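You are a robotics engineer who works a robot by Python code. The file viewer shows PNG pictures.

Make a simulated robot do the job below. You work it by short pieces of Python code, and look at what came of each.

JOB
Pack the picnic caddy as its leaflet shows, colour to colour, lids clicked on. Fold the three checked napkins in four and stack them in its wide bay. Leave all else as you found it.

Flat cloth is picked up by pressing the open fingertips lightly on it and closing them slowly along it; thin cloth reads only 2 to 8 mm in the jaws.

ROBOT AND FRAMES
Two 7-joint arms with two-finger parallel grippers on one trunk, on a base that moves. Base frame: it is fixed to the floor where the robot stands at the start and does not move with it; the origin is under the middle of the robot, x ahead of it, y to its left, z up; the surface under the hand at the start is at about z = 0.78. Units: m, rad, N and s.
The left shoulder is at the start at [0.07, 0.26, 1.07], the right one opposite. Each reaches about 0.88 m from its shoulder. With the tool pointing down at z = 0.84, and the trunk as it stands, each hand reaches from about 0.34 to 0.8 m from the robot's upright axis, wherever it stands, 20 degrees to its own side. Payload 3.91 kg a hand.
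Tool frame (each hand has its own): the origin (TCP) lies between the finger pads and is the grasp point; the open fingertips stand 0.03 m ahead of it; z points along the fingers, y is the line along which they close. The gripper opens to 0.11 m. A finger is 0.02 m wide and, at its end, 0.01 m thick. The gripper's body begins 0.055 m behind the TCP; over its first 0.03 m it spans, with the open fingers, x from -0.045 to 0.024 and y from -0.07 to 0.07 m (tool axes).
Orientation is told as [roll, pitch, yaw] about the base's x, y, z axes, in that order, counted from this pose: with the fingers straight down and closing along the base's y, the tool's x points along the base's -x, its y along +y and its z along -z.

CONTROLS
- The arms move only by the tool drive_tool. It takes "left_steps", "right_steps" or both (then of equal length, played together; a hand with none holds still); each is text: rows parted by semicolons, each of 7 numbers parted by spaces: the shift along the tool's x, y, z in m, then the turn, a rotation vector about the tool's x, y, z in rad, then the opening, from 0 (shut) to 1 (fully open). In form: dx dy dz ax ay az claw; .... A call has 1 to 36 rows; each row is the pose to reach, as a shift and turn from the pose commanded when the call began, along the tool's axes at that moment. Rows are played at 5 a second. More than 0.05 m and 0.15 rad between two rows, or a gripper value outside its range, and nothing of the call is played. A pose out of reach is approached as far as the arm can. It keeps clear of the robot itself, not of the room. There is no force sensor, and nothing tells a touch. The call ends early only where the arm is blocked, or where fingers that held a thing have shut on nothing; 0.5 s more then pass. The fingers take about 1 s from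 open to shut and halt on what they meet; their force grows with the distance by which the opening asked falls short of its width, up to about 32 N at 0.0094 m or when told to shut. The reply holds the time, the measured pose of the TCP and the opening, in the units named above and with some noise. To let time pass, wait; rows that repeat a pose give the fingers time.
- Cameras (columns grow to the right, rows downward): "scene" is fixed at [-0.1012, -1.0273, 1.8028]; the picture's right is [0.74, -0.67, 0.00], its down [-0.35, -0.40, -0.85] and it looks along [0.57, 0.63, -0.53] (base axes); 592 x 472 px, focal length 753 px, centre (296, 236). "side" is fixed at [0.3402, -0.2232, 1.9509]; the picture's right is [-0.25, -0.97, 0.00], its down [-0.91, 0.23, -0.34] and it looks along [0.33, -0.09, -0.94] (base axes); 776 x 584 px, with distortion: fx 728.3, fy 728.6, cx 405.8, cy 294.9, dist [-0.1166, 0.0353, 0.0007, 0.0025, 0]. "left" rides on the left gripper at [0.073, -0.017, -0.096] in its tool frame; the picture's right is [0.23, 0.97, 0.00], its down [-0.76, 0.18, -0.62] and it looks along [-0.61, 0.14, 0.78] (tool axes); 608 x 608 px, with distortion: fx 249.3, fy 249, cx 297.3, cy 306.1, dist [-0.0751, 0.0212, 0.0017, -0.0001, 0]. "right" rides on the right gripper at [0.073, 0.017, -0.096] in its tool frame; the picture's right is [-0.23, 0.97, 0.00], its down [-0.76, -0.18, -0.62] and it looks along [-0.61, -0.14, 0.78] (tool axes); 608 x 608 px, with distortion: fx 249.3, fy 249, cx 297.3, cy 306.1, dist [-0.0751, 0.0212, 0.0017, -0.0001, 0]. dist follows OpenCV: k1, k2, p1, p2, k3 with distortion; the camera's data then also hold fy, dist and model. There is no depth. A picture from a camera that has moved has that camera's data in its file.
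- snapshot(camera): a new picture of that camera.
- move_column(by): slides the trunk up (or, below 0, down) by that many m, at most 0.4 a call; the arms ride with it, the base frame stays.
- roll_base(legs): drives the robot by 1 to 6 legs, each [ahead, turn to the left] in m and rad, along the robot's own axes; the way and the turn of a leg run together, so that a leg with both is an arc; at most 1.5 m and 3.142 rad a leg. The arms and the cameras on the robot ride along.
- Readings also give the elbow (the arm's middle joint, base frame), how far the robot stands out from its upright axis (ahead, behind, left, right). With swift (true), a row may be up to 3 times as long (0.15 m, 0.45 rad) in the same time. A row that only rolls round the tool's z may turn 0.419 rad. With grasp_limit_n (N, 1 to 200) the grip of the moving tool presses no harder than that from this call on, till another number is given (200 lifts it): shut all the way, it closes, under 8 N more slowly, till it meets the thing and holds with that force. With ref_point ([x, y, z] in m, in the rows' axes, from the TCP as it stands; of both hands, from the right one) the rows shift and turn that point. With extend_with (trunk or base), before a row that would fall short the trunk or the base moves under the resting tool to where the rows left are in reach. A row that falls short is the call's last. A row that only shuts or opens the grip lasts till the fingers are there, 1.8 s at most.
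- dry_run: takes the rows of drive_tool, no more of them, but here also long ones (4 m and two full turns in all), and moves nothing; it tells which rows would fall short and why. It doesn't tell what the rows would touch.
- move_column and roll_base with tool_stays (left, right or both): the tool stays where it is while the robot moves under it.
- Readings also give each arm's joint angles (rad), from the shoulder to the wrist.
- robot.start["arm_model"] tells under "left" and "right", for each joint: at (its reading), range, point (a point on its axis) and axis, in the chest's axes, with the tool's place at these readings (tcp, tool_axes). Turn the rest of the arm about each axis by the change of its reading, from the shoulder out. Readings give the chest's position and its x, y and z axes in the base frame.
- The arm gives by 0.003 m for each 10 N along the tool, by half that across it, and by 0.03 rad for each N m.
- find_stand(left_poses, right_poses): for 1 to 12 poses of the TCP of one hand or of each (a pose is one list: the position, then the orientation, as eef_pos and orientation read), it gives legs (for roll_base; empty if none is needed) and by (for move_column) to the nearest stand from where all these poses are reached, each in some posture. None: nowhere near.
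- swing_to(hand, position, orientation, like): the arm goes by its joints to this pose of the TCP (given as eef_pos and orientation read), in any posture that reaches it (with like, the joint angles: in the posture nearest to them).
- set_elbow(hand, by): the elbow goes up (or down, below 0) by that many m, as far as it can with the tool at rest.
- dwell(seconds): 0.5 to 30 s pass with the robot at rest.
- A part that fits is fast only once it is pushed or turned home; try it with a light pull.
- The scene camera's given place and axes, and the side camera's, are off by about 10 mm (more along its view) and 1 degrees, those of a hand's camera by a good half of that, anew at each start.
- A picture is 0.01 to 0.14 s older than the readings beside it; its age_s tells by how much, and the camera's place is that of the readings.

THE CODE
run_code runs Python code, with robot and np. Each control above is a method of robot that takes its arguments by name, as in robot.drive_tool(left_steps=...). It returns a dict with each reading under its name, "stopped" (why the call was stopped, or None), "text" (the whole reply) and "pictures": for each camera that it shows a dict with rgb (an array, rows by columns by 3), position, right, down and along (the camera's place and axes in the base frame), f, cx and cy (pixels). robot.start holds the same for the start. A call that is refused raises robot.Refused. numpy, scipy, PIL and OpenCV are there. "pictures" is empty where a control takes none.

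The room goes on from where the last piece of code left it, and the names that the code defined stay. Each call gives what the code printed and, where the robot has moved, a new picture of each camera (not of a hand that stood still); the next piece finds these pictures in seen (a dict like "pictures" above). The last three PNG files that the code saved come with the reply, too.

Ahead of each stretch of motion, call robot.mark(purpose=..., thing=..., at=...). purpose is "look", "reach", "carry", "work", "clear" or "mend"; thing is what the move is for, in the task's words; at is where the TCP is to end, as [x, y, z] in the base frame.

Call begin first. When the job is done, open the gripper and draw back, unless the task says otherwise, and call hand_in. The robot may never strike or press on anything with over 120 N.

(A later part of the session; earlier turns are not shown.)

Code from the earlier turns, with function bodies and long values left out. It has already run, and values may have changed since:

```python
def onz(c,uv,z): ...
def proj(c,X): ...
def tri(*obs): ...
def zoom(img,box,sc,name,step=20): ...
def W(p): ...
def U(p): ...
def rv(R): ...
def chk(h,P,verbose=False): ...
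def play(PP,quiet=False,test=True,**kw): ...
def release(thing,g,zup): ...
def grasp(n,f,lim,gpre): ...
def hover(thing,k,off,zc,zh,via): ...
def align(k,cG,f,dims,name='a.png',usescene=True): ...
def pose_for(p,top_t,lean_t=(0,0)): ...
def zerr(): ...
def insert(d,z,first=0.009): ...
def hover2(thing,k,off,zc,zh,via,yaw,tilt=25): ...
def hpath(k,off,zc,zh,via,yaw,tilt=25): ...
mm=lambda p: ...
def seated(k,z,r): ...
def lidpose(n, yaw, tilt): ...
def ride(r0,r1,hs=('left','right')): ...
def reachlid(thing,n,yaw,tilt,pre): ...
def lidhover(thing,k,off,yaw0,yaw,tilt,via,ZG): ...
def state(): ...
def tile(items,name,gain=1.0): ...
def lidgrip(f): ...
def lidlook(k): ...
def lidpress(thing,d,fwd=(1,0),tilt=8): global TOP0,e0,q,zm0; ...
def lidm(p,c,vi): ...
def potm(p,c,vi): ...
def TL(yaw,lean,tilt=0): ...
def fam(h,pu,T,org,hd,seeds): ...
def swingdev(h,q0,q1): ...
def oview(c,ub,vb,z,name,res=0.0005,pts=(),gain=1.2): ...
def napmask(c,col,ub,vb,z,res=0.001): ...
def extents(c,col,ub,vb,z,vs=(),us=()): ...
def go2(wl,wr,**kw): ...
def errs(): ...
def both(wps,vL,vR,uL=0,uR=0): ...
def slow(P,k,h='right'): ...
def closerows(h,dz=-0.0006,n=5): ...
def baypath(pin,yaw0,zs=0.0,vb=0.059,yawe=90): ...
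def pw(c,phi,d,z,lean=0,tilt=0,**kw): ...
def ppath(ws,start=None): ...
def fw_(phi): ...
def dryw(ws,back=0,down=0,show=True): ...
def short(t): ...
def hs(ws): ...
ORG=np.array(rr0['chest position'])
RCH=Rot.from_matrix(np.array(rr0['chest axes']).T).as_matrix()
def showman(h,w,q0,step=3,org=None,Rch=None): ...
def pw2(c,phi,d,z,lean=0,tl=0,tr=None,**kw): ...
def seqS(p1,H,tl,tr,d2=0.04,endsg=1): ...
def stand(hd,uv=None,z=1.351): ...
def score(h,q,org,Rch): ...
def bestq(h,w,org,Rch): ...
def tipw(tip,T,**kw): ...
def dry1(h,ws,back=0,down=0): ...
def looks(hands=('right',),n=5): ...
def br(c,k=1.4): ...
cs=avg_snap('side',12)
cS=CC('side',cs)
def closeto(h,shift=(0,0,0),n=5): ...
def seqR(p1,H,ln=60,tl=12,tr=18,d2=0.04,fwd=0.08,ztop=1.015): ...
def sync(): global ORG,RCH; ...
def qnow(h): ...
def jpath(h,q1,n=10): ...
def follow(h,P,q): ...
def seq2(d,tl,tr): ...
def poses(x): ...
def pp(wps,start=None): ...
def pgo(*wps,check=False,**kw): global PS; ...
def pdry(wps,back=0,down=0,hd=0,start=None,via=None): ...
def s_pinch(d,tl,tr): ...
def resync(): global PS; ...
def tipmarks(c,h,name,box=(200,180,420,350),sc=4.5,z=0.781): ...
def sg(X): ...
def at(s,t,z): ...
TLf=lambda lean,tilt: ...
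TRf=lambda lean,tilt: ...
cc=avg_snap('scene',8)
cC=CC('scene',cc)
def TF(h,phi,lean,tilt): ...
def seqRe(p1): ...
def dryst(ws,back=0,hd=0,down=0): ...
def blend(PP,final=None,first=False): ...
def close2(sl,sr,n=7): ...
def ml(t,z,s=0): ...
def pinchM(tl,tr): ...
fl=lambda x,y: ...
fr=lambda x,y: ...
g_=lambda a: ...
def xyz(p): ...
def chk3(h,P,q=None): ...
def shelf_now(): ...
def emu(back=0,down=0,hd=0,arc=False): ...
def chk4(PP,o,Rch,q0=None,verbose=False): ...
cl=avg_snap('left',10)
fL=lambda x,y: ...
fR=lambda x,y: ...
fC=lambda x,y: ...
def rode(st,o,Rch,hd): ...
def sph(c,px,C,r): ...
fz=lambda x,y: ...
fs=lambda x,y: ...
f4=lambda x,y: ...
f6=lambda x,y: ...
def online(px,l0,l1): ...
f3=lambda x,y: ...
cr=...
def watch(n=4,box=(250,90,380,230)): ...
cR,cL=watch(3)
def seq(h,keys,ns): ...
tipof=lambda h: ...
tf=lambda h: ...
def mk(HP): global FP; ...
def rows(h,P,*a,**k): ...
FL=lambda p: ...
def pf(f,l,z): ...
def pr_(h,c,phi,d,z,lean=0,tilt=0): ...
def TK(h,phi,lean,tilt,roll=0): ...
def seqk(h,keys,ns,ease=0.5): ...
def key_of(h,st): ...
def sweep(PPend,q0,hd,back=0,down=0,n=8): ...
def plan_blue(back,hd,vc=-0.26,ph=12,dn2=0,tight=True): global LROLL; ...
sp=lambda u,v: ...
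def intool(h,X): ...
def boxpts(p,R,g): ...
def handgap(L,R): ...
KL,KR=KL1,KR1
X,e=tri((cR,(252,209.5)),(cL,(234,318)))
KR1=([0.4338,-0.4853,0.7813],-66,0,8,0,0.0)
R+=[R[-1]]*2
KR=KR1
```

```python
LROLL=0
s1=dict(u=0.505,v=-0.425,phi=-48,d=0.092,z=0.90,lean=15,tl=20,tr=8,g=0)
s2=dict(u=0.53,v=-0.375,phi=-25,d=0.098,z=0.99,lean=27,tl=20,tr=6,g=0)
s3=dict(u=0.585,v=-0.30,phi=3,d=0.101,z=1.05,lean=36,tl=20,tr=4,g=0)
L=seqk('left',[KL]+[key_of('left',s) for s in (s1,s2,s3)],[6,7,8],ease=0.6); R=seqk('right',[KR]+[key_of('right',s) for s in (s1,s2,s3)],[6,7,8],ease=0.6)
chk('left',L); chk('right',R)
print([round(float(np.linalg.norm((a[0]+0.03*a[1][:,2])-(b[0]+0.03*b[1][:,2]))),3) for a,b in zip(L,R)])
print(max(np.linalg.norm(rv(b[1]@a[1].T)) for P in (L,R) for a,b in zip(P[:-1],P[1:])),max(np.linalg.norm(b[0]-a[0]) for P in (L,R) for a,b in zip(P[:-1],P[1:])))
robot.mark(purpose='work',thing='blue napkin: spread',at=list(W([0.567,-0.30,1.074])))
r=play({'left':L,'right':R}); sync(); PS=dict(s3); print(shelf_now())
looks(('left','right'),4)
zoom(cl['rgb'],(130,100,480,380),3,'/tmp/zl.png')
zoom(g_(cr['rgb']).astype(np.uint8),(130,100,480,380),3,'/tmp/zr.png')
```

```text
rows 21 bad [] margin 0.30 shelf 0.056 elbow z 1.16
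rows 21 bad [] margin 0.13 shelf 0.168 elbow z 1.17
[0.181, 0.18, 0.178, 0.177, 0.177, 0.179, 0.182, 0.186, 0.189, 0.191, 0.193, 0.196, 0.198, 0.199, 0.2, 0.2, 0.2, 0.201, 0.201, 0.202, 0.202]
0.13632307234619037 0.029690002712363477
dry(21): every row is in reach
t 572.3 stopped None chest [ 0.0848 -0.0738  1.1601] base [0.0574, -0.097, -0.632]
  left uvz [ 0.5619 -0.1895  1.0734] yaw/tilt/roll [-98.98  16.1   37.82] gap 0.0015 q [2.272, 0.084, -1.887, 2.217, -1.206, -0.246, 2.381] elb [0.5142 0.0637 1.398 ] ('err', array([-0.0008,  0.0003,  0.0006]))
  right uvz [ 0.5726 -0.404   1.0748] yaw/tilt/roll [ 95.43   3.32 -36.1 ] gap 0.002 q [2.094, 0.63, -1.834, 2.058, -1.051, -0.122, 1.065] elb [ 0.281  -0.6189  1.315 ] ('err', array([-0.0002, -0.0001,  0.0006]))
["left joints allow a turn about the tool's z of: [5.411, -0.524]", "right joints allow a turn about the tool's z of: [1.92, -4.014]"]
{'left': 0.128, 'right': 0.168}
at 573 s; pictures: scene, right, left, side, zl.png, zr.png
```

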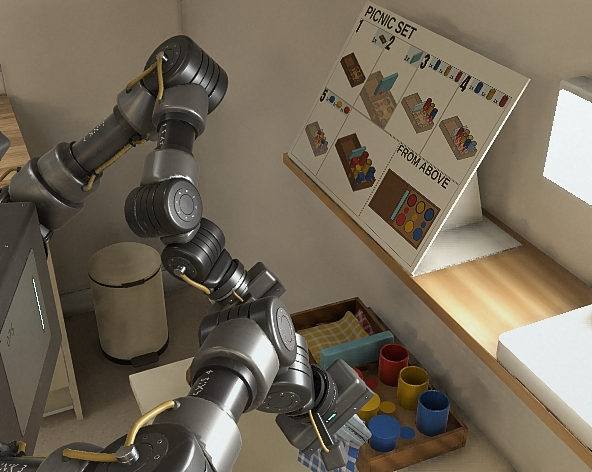

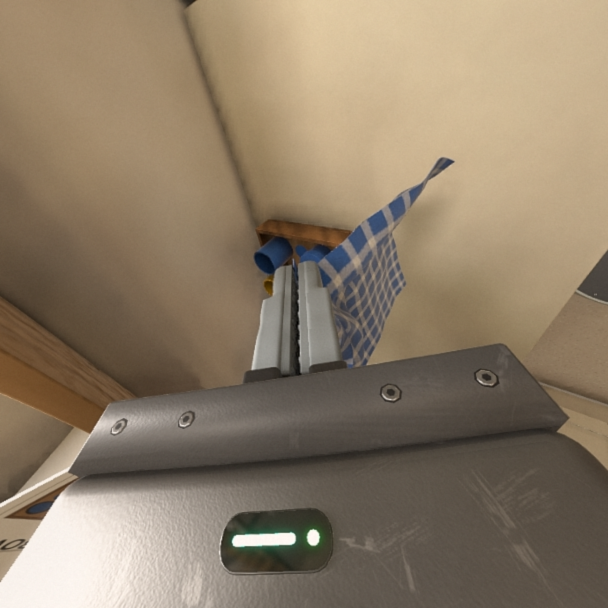

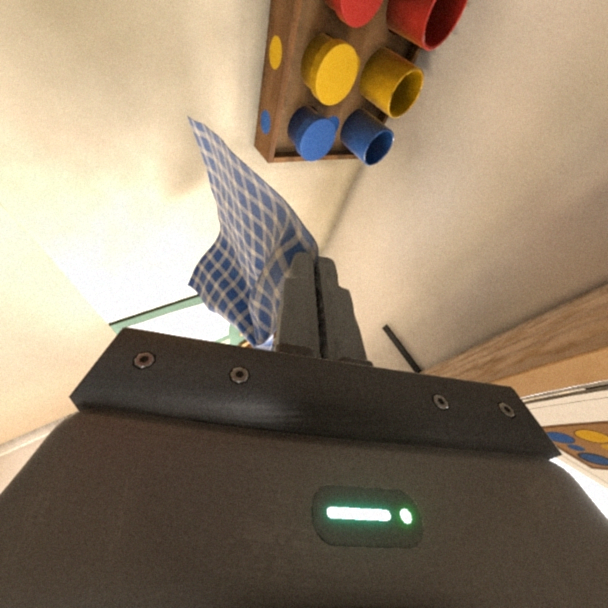

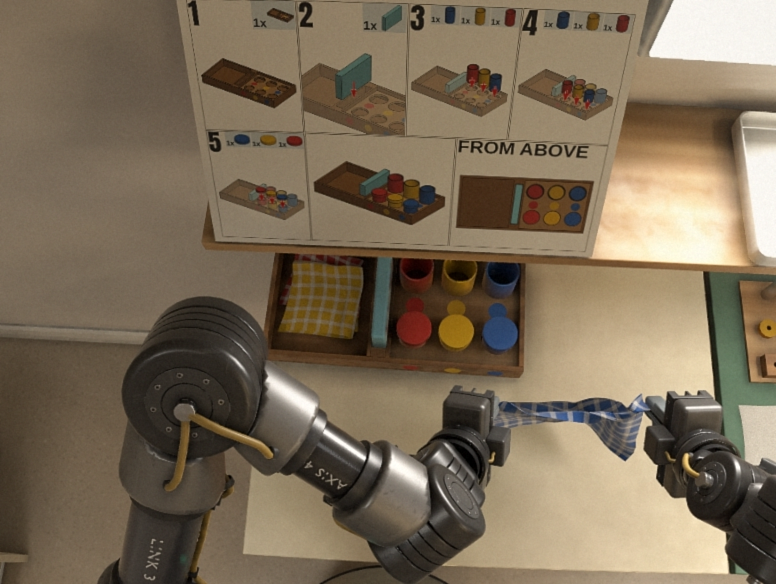

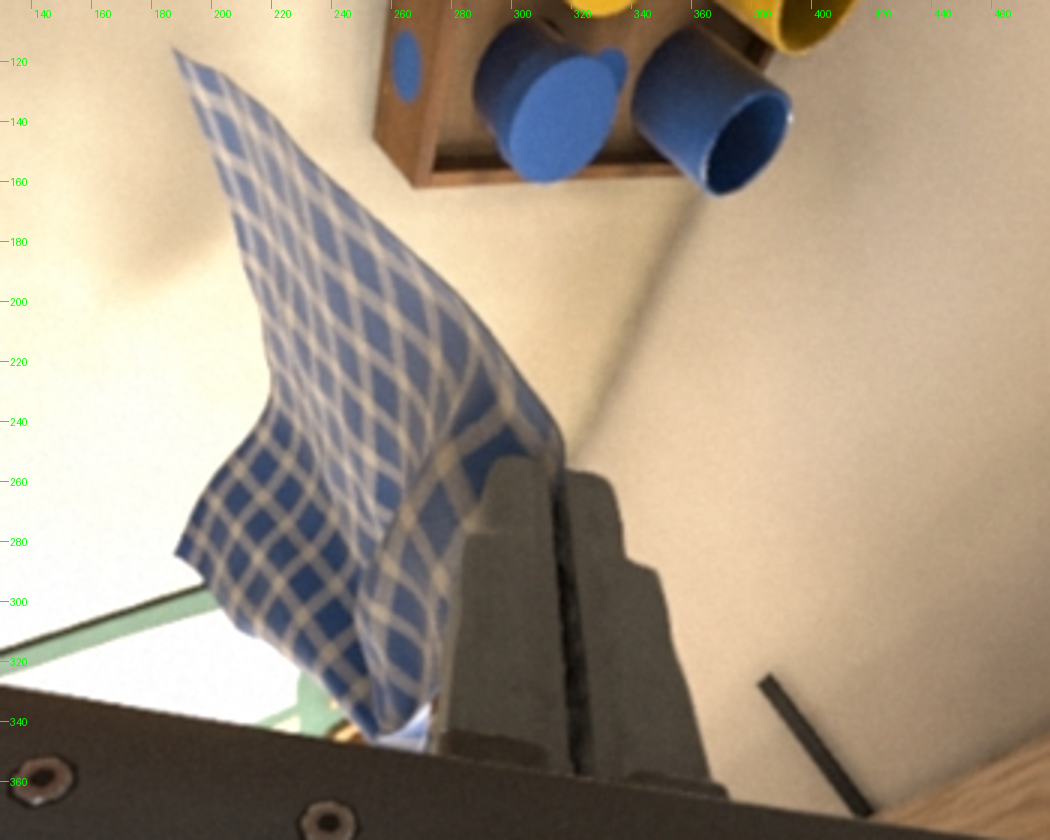

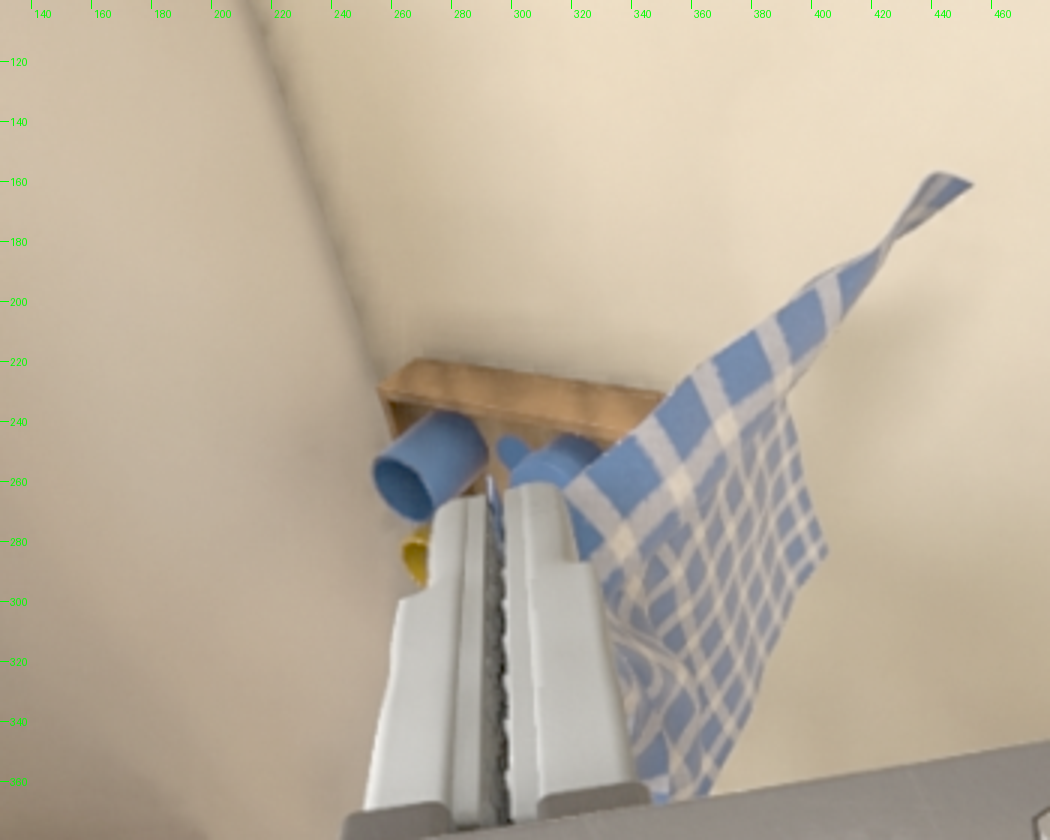

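```python
zoom(g_(cs['rgb']).astype(np.uint8),(480,370,680,480),5.5,'/tmp/zs.png',step=10)
zoom(g_(cc['rgb']).astype(np.uint8),(270,400,400,472),7,'/tmp/zc.png',step=10)
for nm,a,b in (('BL',(187,116),(405,284)),('BR',(187,284),(454,161))):
    X,e=tri((cL,a),(cR,b)); print(nm,U(X).round(4),np.round(e,4),proj(cS,X).round(0))
print(tipof('left'),tipof('right'),proj(cS,W(tipof('left'))),proj(cS,W(tipof('right'))))
```

```text
BL [ 0.5808 -0.2176  0.821 ] [0.0018 0.0018] [486. 433.]
BR [ 0.5413 -0.4136  0.88  ] [0.0013 0.0013] [624. 461.]
[ 0.5797 -0.1991  1.05  ] [ 0.5903 -0.4009  1.05  ] [490.903  403.2777] [651.6103 404.1394]
at 573 s; pictures: zs.png, zc.png
```

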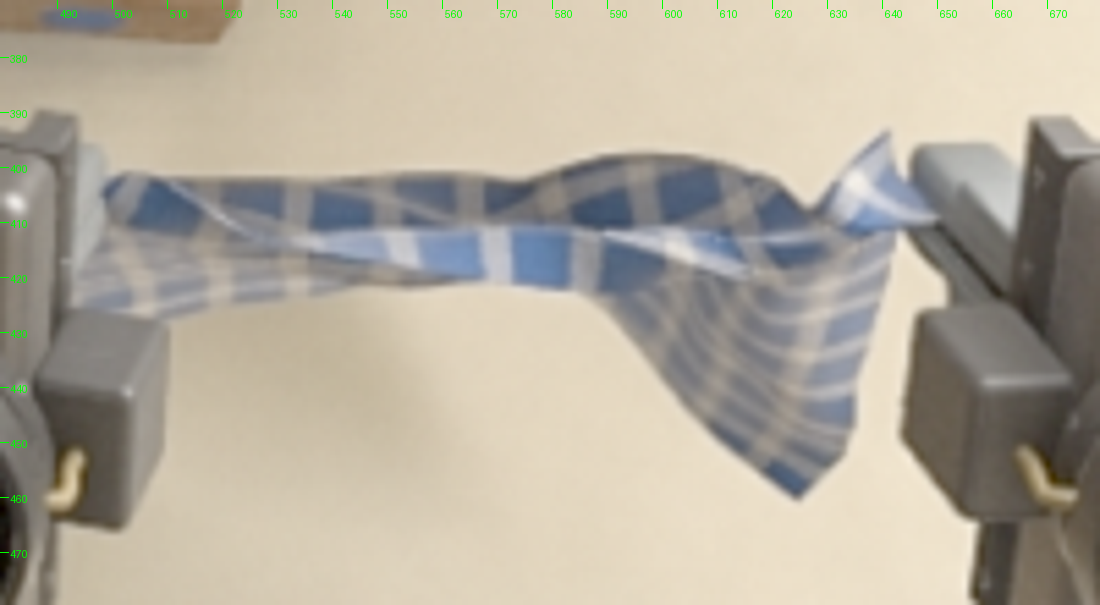

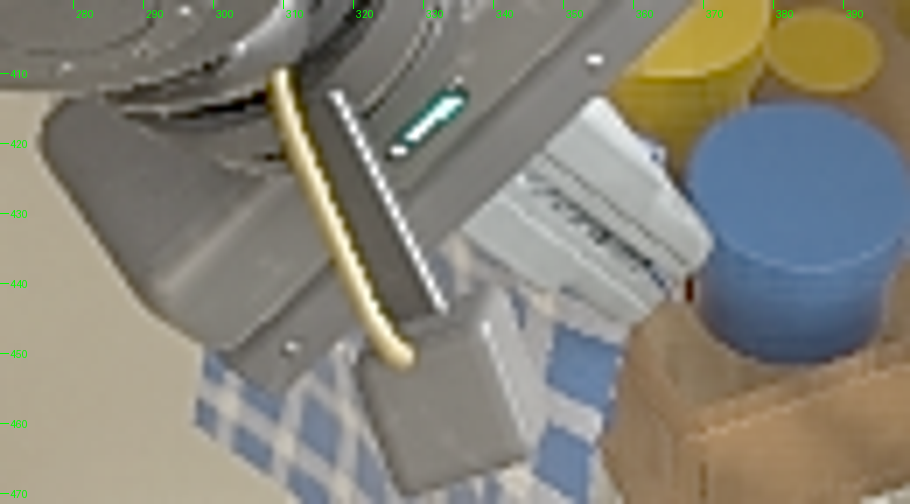

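```python
def revkeys(Ef,ph,d=0.106):
    """Ef: middle of the lower free edge; returns key lists for both hands"""
    f=fw_(ph); l=np.array([-f[1],f[0]]); KLs=[];KRs=[]
    for a,z,le,yl,dz,da in ((-0.035,1.04,0,-15,-0.02,0),(-0.005,1.008,0,-15,-0.02,0),(0.065,0.975,8,-15,-0.02,0),(0.135,0.899,12,-20,-0.018,0),(0.12,0.876,10,-25,-0.018,0),(0.066,0.845,5,-30,-0.014,0.012),(0.036,0.796,3,-35,0,0.02)):
        c=np.array(Ef)+a*f
        KLs.append((np.r_[c+d*l,z],ph+yl,le,18,0,0)); KRs.append((np.r_[c-d*l+da*f,z+dz],ph-5,le,4,0,0))
    return KLs,KRs
KL=key_of('left',PS); KR=key_of('right',PS)
for Ef,ph in (((0.49,-0.28),10),((0.50,-0.28),15),((0.50,-0.32),12),((0.50,-0.25),15)):
    print('===',Ef,ph); kl,kr=revkeys(Ef,ph); ns=[8,3,4,5,2,4,4]
    q=chk4({'left':seqk('left',[KL]+kl,ns),'right':seqk('right',[KR]+kr,ns)},ORG,RCH)
    cm=np.array(Ef)+0.058*fw_(ph); e=dict(u=cm[0],v=cm[1],phi=ph-90,d=0.049,z=0.783,lean=0,tl=12,tr=22,g=0.056); m=dict(e,phi=ph-45,d=0.08,z=0.85,tl=8,tr=8); e2=dict(e,z=0.86)
    q=chk4({h:seqk(h,[k[-1],key_of(h,m),key_of(h,e),key_of(h,e2)],[8,8,3]) for h,k in (('left',kl),('right',kr))},ORG,RCH,q); print(q['left'].round(2),q['right'].round(2))
```

```text
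=== (0.49, -0.28) 10
left bad [] margin 0.25 shelf 0.032 at 26/30
right bad [] margin 0.38 shelf 0.079 at 17/30
left bad [] margin 0.24 shelf 0.033 at 1/19
right bad [18] margin 0.02 shelf 0.130 at 0/19
[ 1.79 -0.13 -2.1   1.16 -1.06  0.62  0.28] [ 1.57  0.29 -1.65  2.21 -1.45 -0.43  2.98]
=== (0.5, -0.28) 15
left bad [] margin 0.25 shelf 0.032 at 26/30
right bad [] margin 0.38 shelf 0.063 at 17/30
left bad [] margin 0.29 shelf 0.033 at 1/19
right bad [] margin 0.15 shelf 0.114 at 0/19
[ 1.79 -0.09 -2.09  1.19 -1.06  0.59  0.35] [ 1.77  0.27 -1.94  2.18 -1.1  -0.38  2.85]
=== (0.5, -0.32) 12
left bad [] margin 0.30 shelf 0.036 at 26/30
right bad [] margin 0.35 shelf 0.067 at 17/30
left bad [] margin 0.10 shelf 0.038 at 0/19
right bad [] margin 0.19 shelf 0.119 at 0/19
[ 1.77 -0.27 -2.2   0.93 -1.05  0.75  0.26] [ 1.78  0.37 -1.96  2.2  -1.08 -0.38  2.81]
=== (0.5, -0.25) 15
left bad [] margin 0.16 shelf 0.031 at 27/30
right bad [] margin 0.40 shelf 0.063 at 17/30
left bad [] margin 0.38 shelf 0.031 at 1/19
right bad [] margin 0.08 shelf 0.114 at 0/19
[ 1.8  -0.   -2.08  1.32 -1.05  0.54  0.38] [ 1.73  0.19 -1.87  2.16 -1.18 -0.39  2.93]
at 573 s; pictures: none, as the robot has not moved
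```

```python
Ef=np.array([0.50,-0.29]); ph=14; kl,kr=revkeys(Ef,ph,d=0.105)
L=seqk('left',[KL,kl[0]],[12],ease=0.8); R=seqk('right',[KR,kr[0]],[12],ease=0.8); chk('left',L); chk('right',R)
robot.mark(purpose='work',thing='blue napkin: spread',at=list(W([0.466,-0.2985,1.06])))
r=play({'left':L,'right':R}); sync(); KL,KR=kl[0],kr[0]
looks(('left','right'),4)
zoom(cl['rgb'],(130,100,480,380),3,'/tmp/zl.png')
zoom(g_(cr['rgb']).astype(np.uint8),(130,100,480,380),3,'/tmp/zr.png')
zoom(g_(cs['rgb']).astype(np.uint8),(470,430,690,570),5,'/tmp/zs.png',step=10)
```

```text
rows 12 bad [] margin 0.28 shelf 0.110 elbow z 1.39
rows 12 bad [] margin 0.37 shelf 0.163 elbow z 1.32
dry(12): every row is in reach
t 575.8 stopped None chest [ 0.085  -0.0736  1.1614] base [0.0574, -0.097, -0.632]
  left uvz [ 0.4406 -0.1877  1.0689] yaw/tilt/roll [-90.79  18.22  -0.11] gap 0.0015 q [2.18, 0.218, -1.674, 2.229, -0.984, 0.248, 2.45] elb [0.5424 0.1058 1.374 ] ('err', array([-0.0002, -0.0004,  0.0004]))
  right uvz [ 0.4912 -0.4022  1.0498] yaw/tilt/roll [98.92  4.13 -0.  ] gap 0.002 q [2.178, 0.478, -1.97, 1.915, -1.229, 0.511, 0.956] elb [ 0.305 -0.574  1.351] ('err', array([-0.0005,  0.0002, -0.0001]))
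["left joints allow a turn about the tool's z of: [5.411, -0.524]", "right joints allow a turn about the tool's z of: [2.094, -4.014]"]
at 577 s; pictures: scene, right, left, side, zl.png, zr.png, zs.png
```

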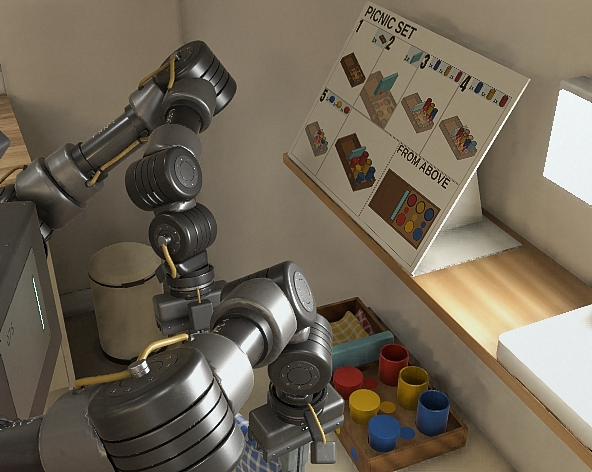

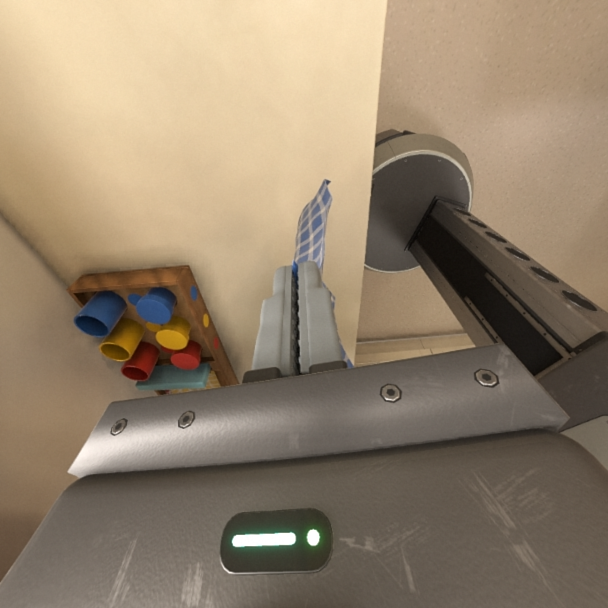

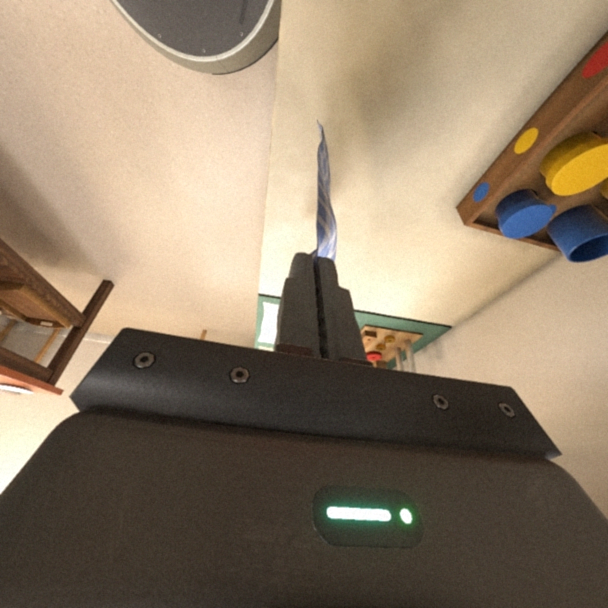

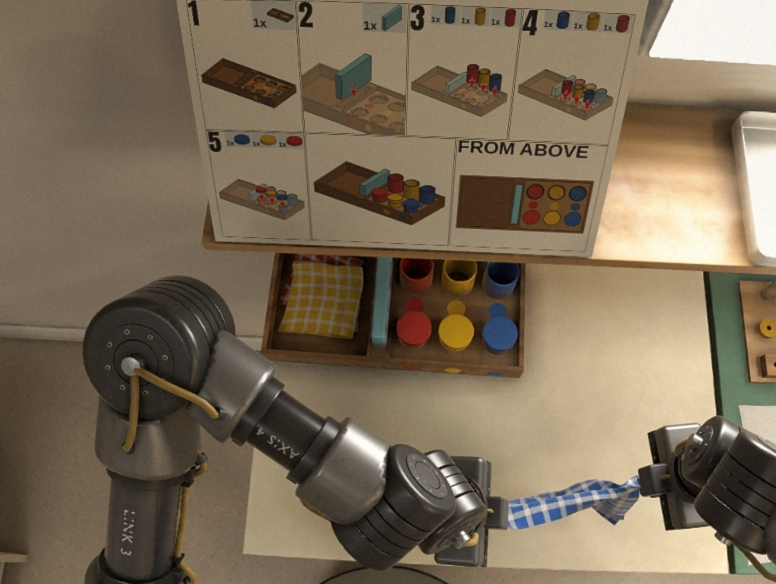

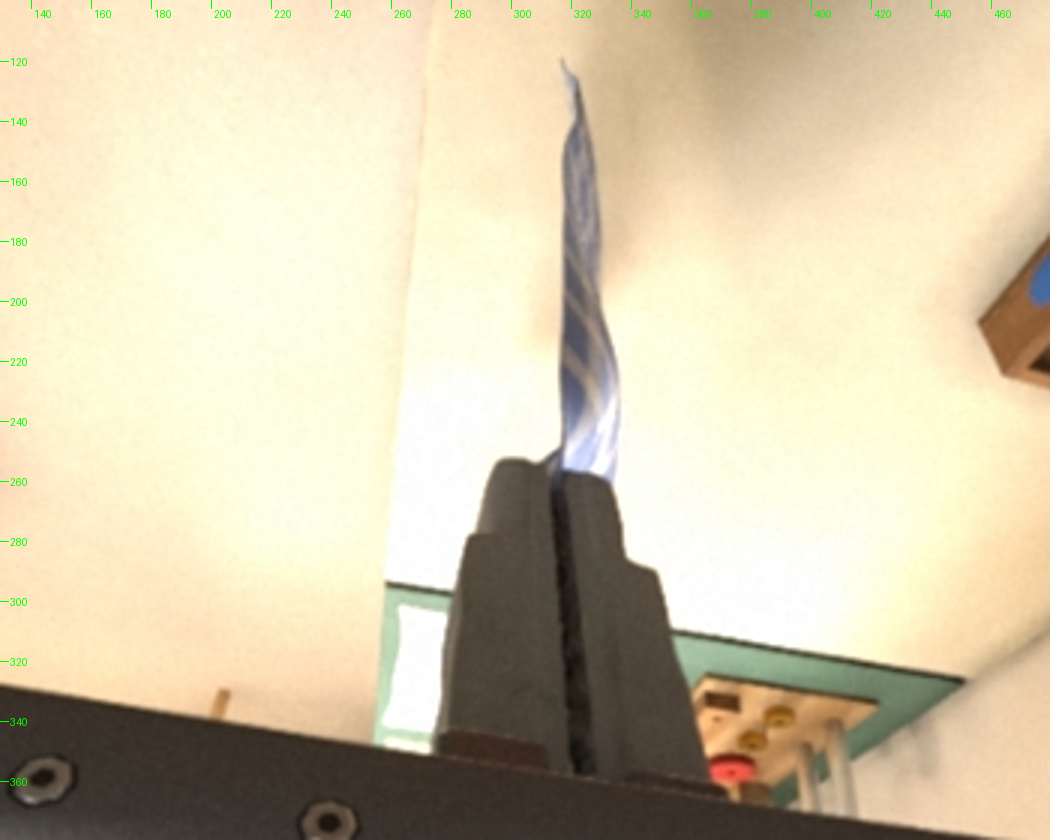

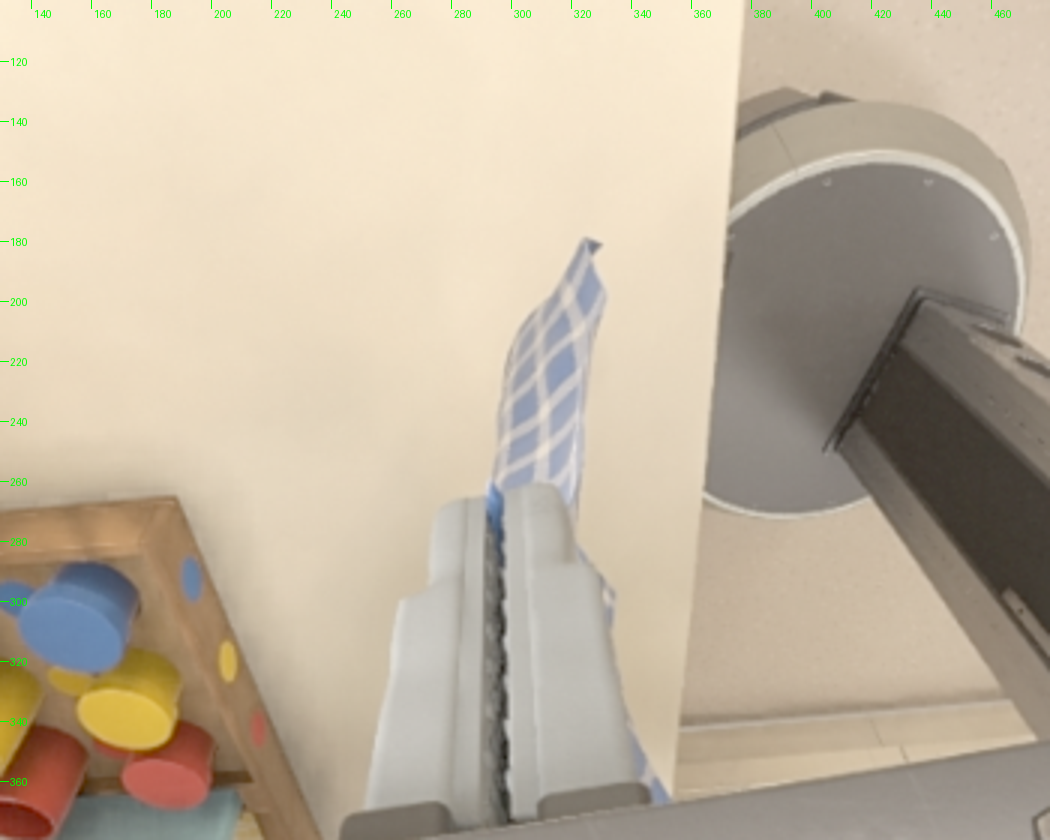

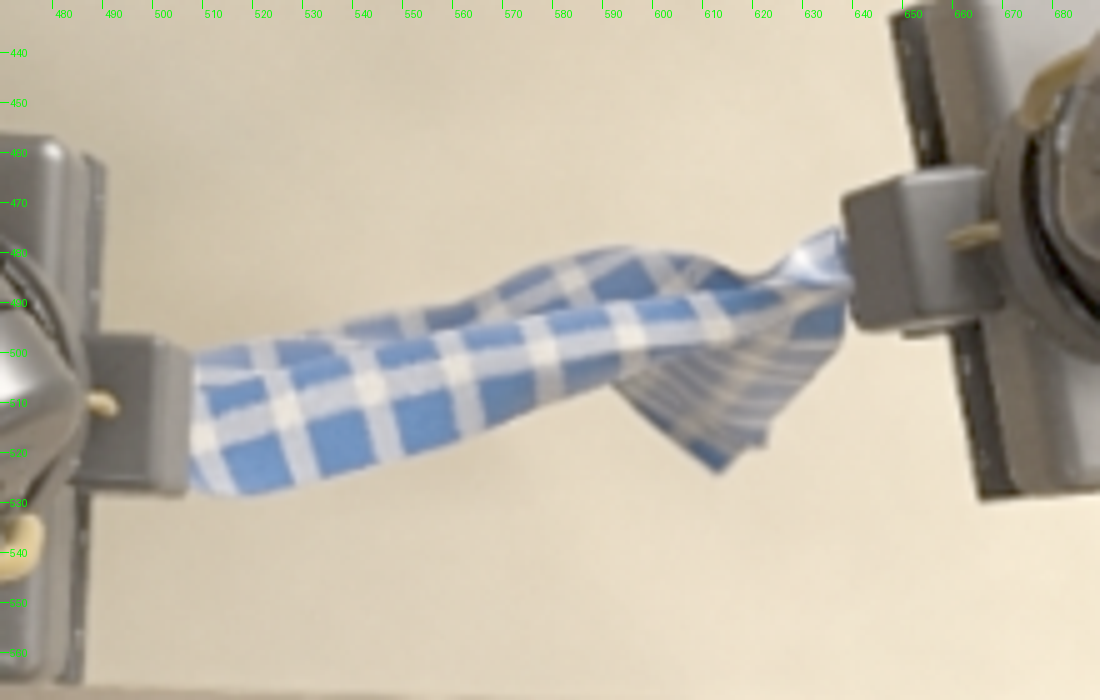

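```python
X,e=tri((cS,(613,524)),(cR,(330,181))); print('BR',U(X).round(4),np.round(e,4),proj(cL,X))
X,e=tri((cS,(622,519)),(cR,(325,179))); print('BR2',U(X).round(4),np.round(e,4))
for z in (0.80,0.81,0.82,0.83): X=onz(cL,(316.5,119),z); print('BL',U(X).round(4),proj(cR,X).round(0),proj(cC,X).round(0))
print(tipof('left'),tipof('right'))
zoom(g_(cc['rgb']).astype(np.uint8),(190,390,330,472),7,'/tmp/zc.png',step=10)
```

```text
BR [ 0.4533 -0.404   0.8483] [0.0002 0.0002] [296.309  265.4617]
BR2 [ 0.4604 -0.4118  0.8674] [0.0003 0.0003]
BL [ 0.4348 -0.2012  0.8   ] [336. 294.] [211. 489.]
BL [ 0.4344 -0.198   0.81  ] [337. 299.] [210. 483.]
BL [ 0.4339 -0.1947  0.82  ] [338. 304.] [208. 478.]
BL [ 0.4334 -0.1914  0.83  ] [339. 309.] [207. 472.]
[ 0.4406 -0.1966  1.04  ] [ 0.4914 -0.4003  1.02  ]
at 577 s; pictures: zc.png
```

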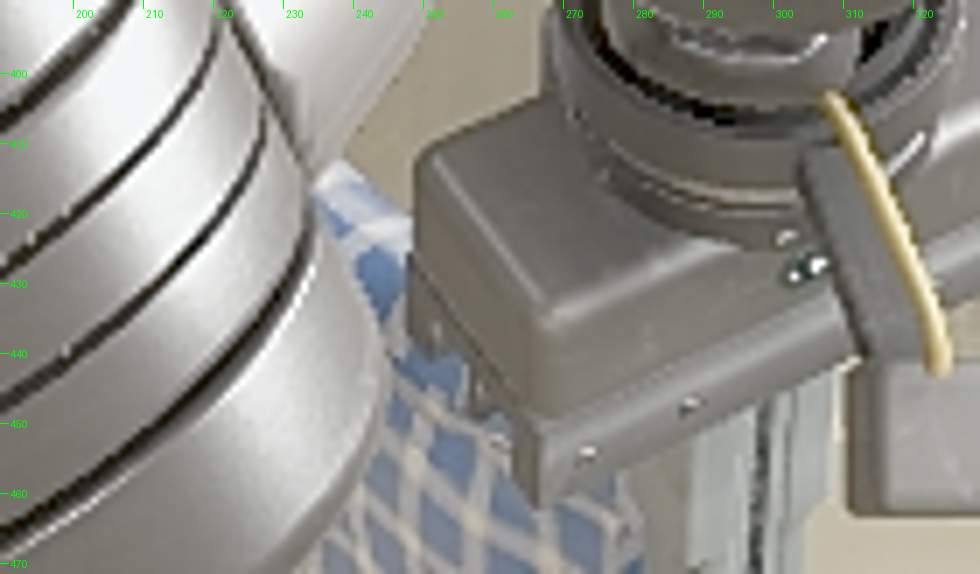

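```python
f=fw_(14); l=np.array([-f[1],f[0]])
def kk(a,z,le,yl,dz,da=0,d=0.103,gl=0,gr=0,dl=0,E0=None,p=14):
    f=fw_(p); l=np.array([-f[1],f[0]]); c=(Ef if E0 is None else E0)+a*f+dl*l
    return (np.r_[c+d*l,z],p+yl,le,18,0,gl),(np.r_[c-d*l+da*f,z+dz],p-5,min(le,4),4,0,gr)
ks=[kk(-0.012,1.006,0,-15,-0.046),kk(0.06,0.973,8,-15,-0.046),kk(0.132,0.899,12,-20,-0.044)]
L=seqk('left',[KL]+[k[0] for k in ks],[4,5,6],ease=0.5); R=seqk('right',[KR]+[k[1] for k in ks],[4,5,6],ease=0.5); chk('left',L); chk('right',R)
robot.mark(purpose='work',thing='blue napkin: first fold',at=list(W([0.625,-0.258,0.91])))
r=play({'left':L,'right':R}); sync(); KL,KR=ks[-1]; print(shelf_now())
looks(('left','right'),5)
zoom(cl['rgb'],(130,120,430,380),3.4,'/tmp/zl.png')
zoom(g_(cr['rgb']).astype(np.uint8),(220,140,520,380),3.4,'/tmp/zr.png')
oview(dict(cS,rgb=g_(cs['rgb'])),(0.42,0.72),(-0.48,-0.10),0.783,'/tmp/o.png',res=0.0004,gain=1)
```

```text
rows 15 bad [] margin 0.28 shelf 0.042 elbow z 1.25
rows 15 bad [] margin 0.35 shelf 0.042 elbow z 1.22
dry(15): every row is in reach
t 580.8 stopped None chest [ 0.085  -0.0734  1.162 ] base [0.0574, -0.097, -0.632]
  left uvz [ 0.5978 -0.1483  0.9269] yaw/tilt/roll [-99.78  17.7   12.49] gap 0.0015 q [1.883, 0.375, -1.986, 2.019, -0.922, -0.138, 1.784] elb [0.5974 0.1526 1.261 ] ('err', array([-0.0004, -0.    , -0.    ]))
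  right uvz [ 0.6511 -0.3601  0.8847] yaw/tilt/roll [99.21  3.9  -4.18] gap 0.002 q [1.789, 0.106, -2.142, 1.225, -1.011, 0.389, 0.714] elb [ 0.4224 -0.4707  1.228 ] ('err', array([-0.0001,  0.0003, -0.0002]))
["left joints allow a turn about the tool's z of: [4.887, -1.222]", "right joints allow a turn about the tool's z of: [2.443, -4.014]"]
{'left': 0.044, 'right': 0.044}
at 581 s; pictures: scene, right, left, side, zl.png, zr.png, o.png
```

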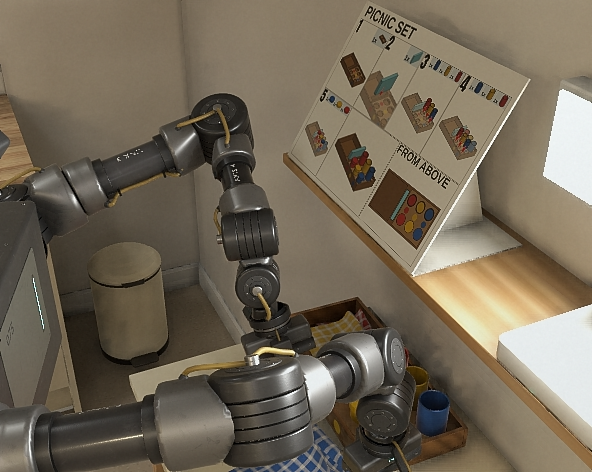

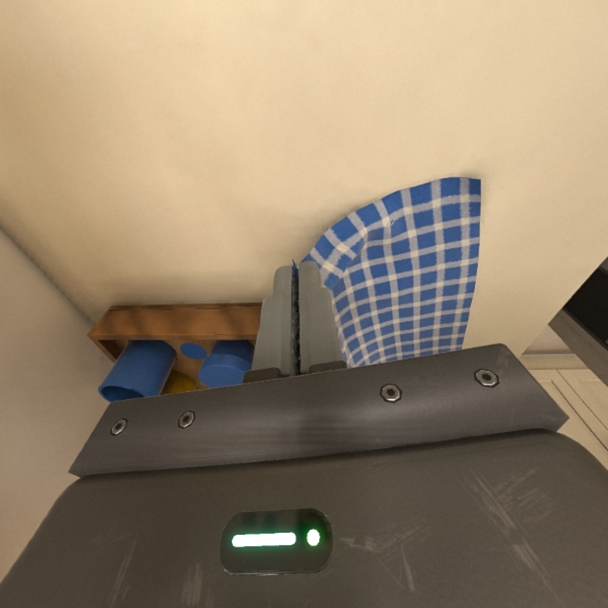

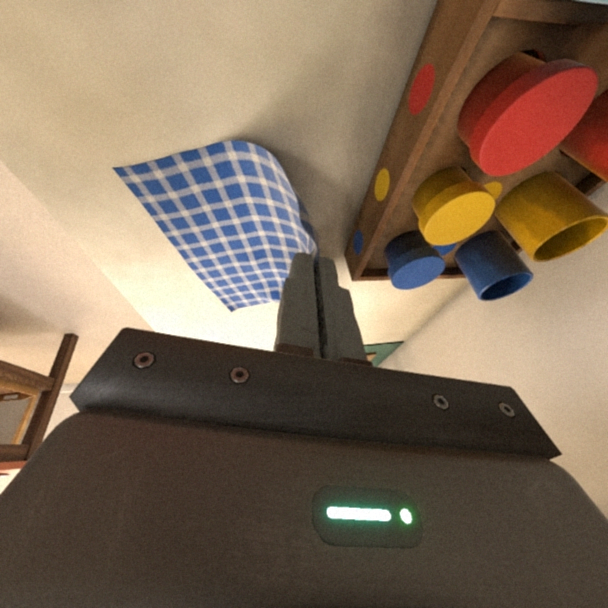

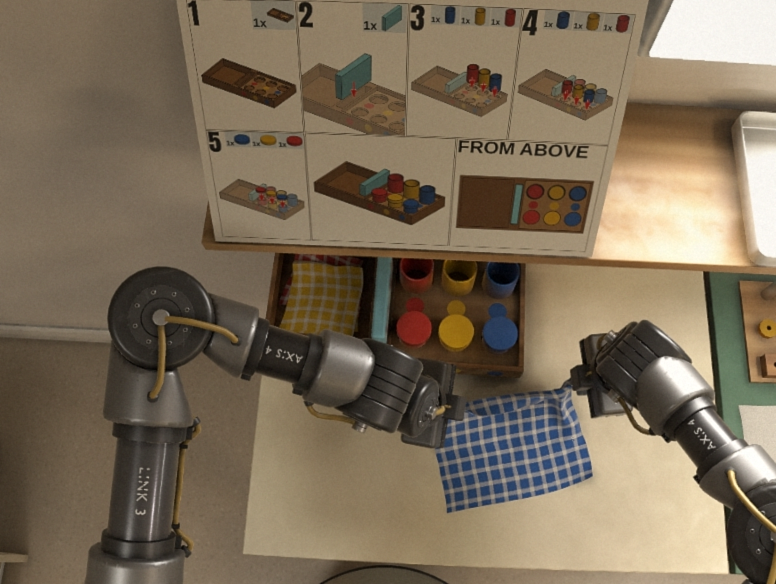

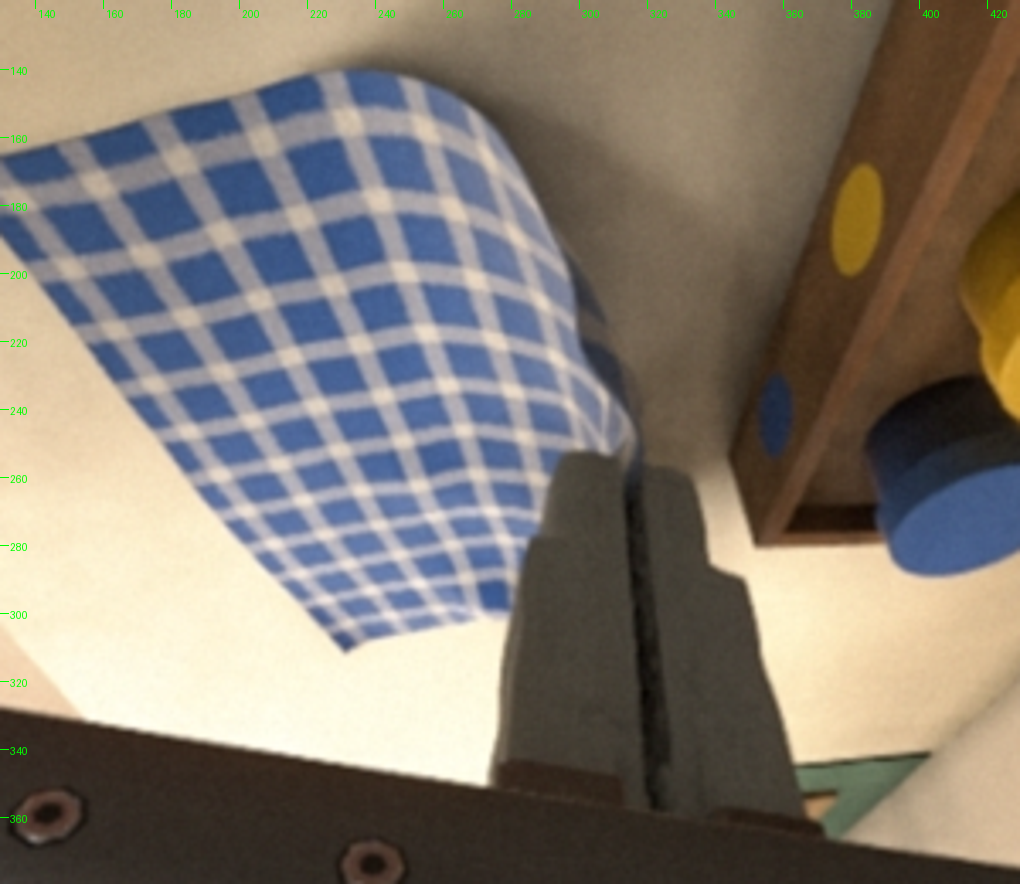

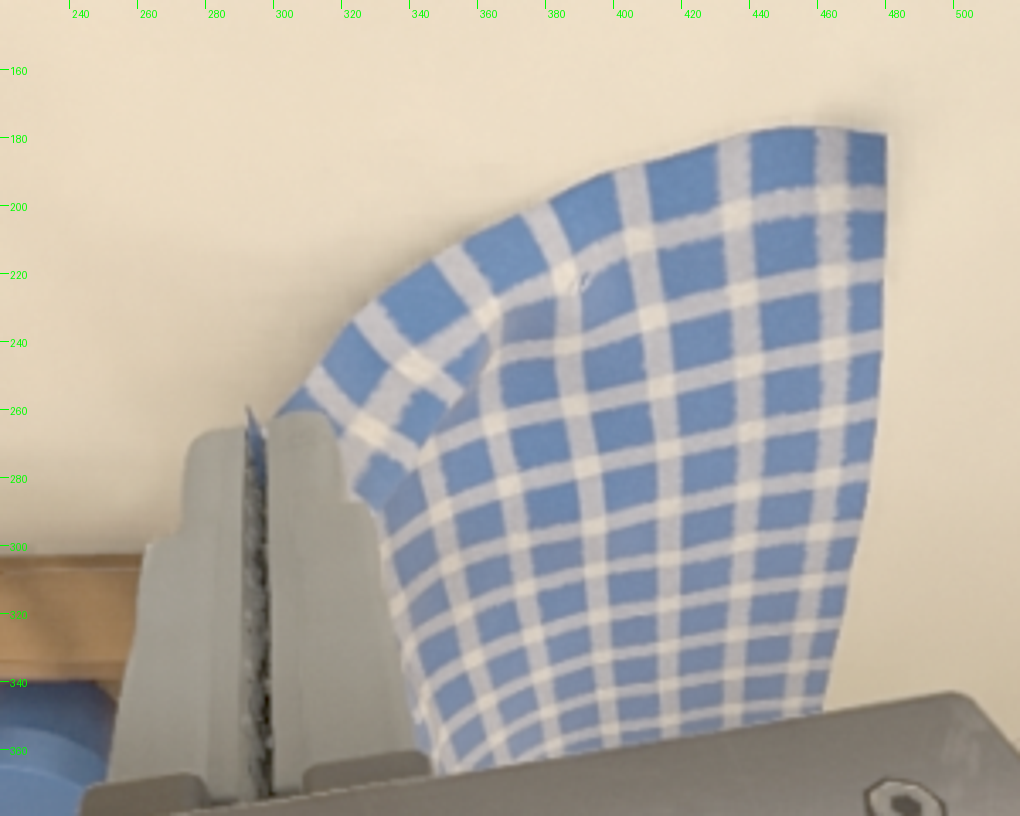

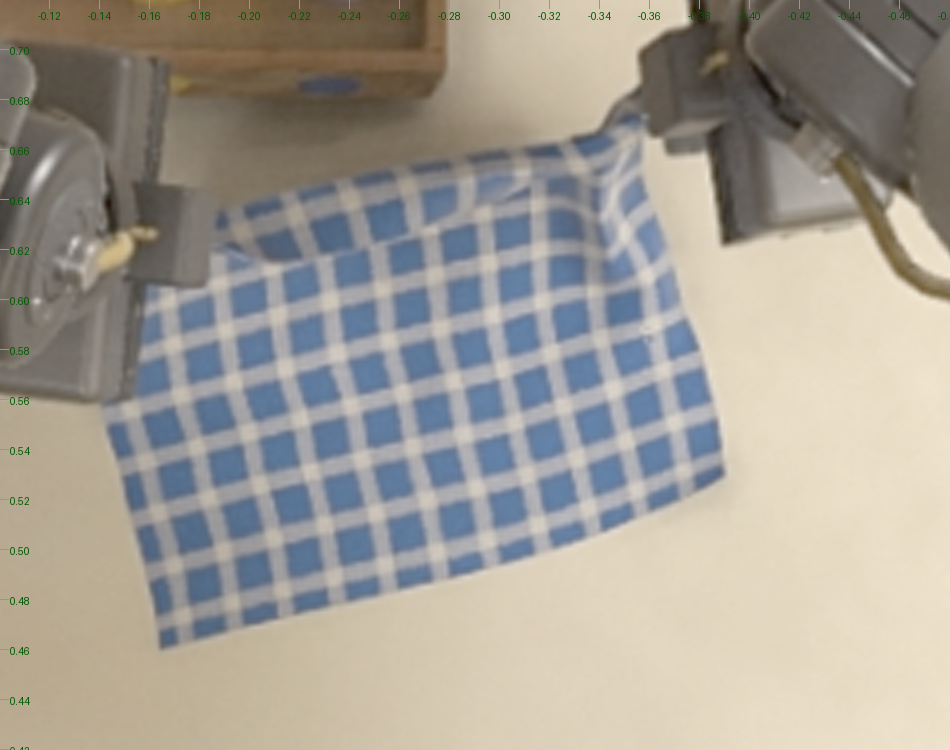

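```python
fq=fw_(13.2); lq=np.array([-fq[1],fq[0]]); FL=lambda p:np.array([p[:2]@fq,p[:2]@lq,p[2]])
def pf(f,l,z): return np.r_[fq*f+lq*l,z]
print(FL(tipof('left')),FL(tipof('right')),FL(U(onz(cL,(113,168),0.781))),FL(U(onz(cR,(480,179),0.786))))
kl=[(pf(0.53,-0.29,0.876),-12,8,17,0,0),(pf(0.48,-0.289,0.846),-24,3,14,0,0),(pf(0.449,-0.288,0.797),-33,0,10,0,0)]
kr=[(pf(0.535,-0.494,0.842),8,3,4,0,0),(pf(0.505,-0.491,0.825),7,0,4,0,0),(pf(0.483,-0.489,0.797),6,-4,4,0,0)]
L=seqk('left',[KL]+kl,[3,5,5],ease=0.5); R=seqk('right',[KR]+kr,[3,5,5],ease=0.5); chk('left',L); chk('right',R)
robot.mark(purpose='work',thing='blue napkin: first fold',at=list(W(pf(0.466,-0.388,0.827))))
r=play({'left':L,'right':R}); sync(); KL,KR=kl[-1],kr[-1]; print(shelf_now())
looks(('left','right'),5)
zoom(cl['rgb'],(170,160,470,380),3.4,'/tmp/zl.png')
zoom(g_(cr['rgb']).astype(np.uint8),(170,160,470,380),3.4,'/tmp/zr.png')
oview(dict(cS,rgb=g_(cs['rgb'])),(0.42,0.72),(-0.48,-0.10),0.783,'/tmp/o.png',res=0.0004,gain=1)
```

```text
[ 0.5511 -0.2917  0.899 ] [ 0.554  -0.4977  0.855 ] [ 0.4096 -0.2646  0.781 ] [ 0.4264 -0.4986  0.786 ]
rows 13 bad [] margin 0.48 shelf 0.037 elbow z 1.18
rows 13 bad [] margin 0.39 shelf 0.045 elbow z 1.19
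dry(13): every row is in reach
t 583.8 stopped None chest [ 0.0851 -0.0737  1.1616] base [0.0574, -0.097, -0.632]
  left uvz [ 0.5054 -0.1731  0.8265] yaw/tilt/roll [-122.87   10.08   -0.11] gap 0.0015 q [1.709, 0.143, -2.061, 1.911, -0.908, -0.002, 1.466] elb [0.598  0.0621 1.2   ] ('err', array([-0.0004,  0.0004, -0.    ]))
  right uvz [ 0.5844 -0.3678  0.827 ] yaw/tilt/roll [96.    4.01  3.78] gap 0.002 q [1.705, 0.175, -2.136, 1.386, -1.052, 0.321, 0.813] elb [ 0.4173 -0.4966  1.196 ] ('err', array([ 0.0002, -0.0001,  0.0001]))
["left joints allow a turn about the tool's z of: [4.538, -1.571]", "right joints allow a turn about the tool's z of: [2.269, -4.014]"]
{'left': 0.043, 'right': 0.093}
at 584 s; pictures: scene, right, left, side, zl.png, zr.png, o.png
```

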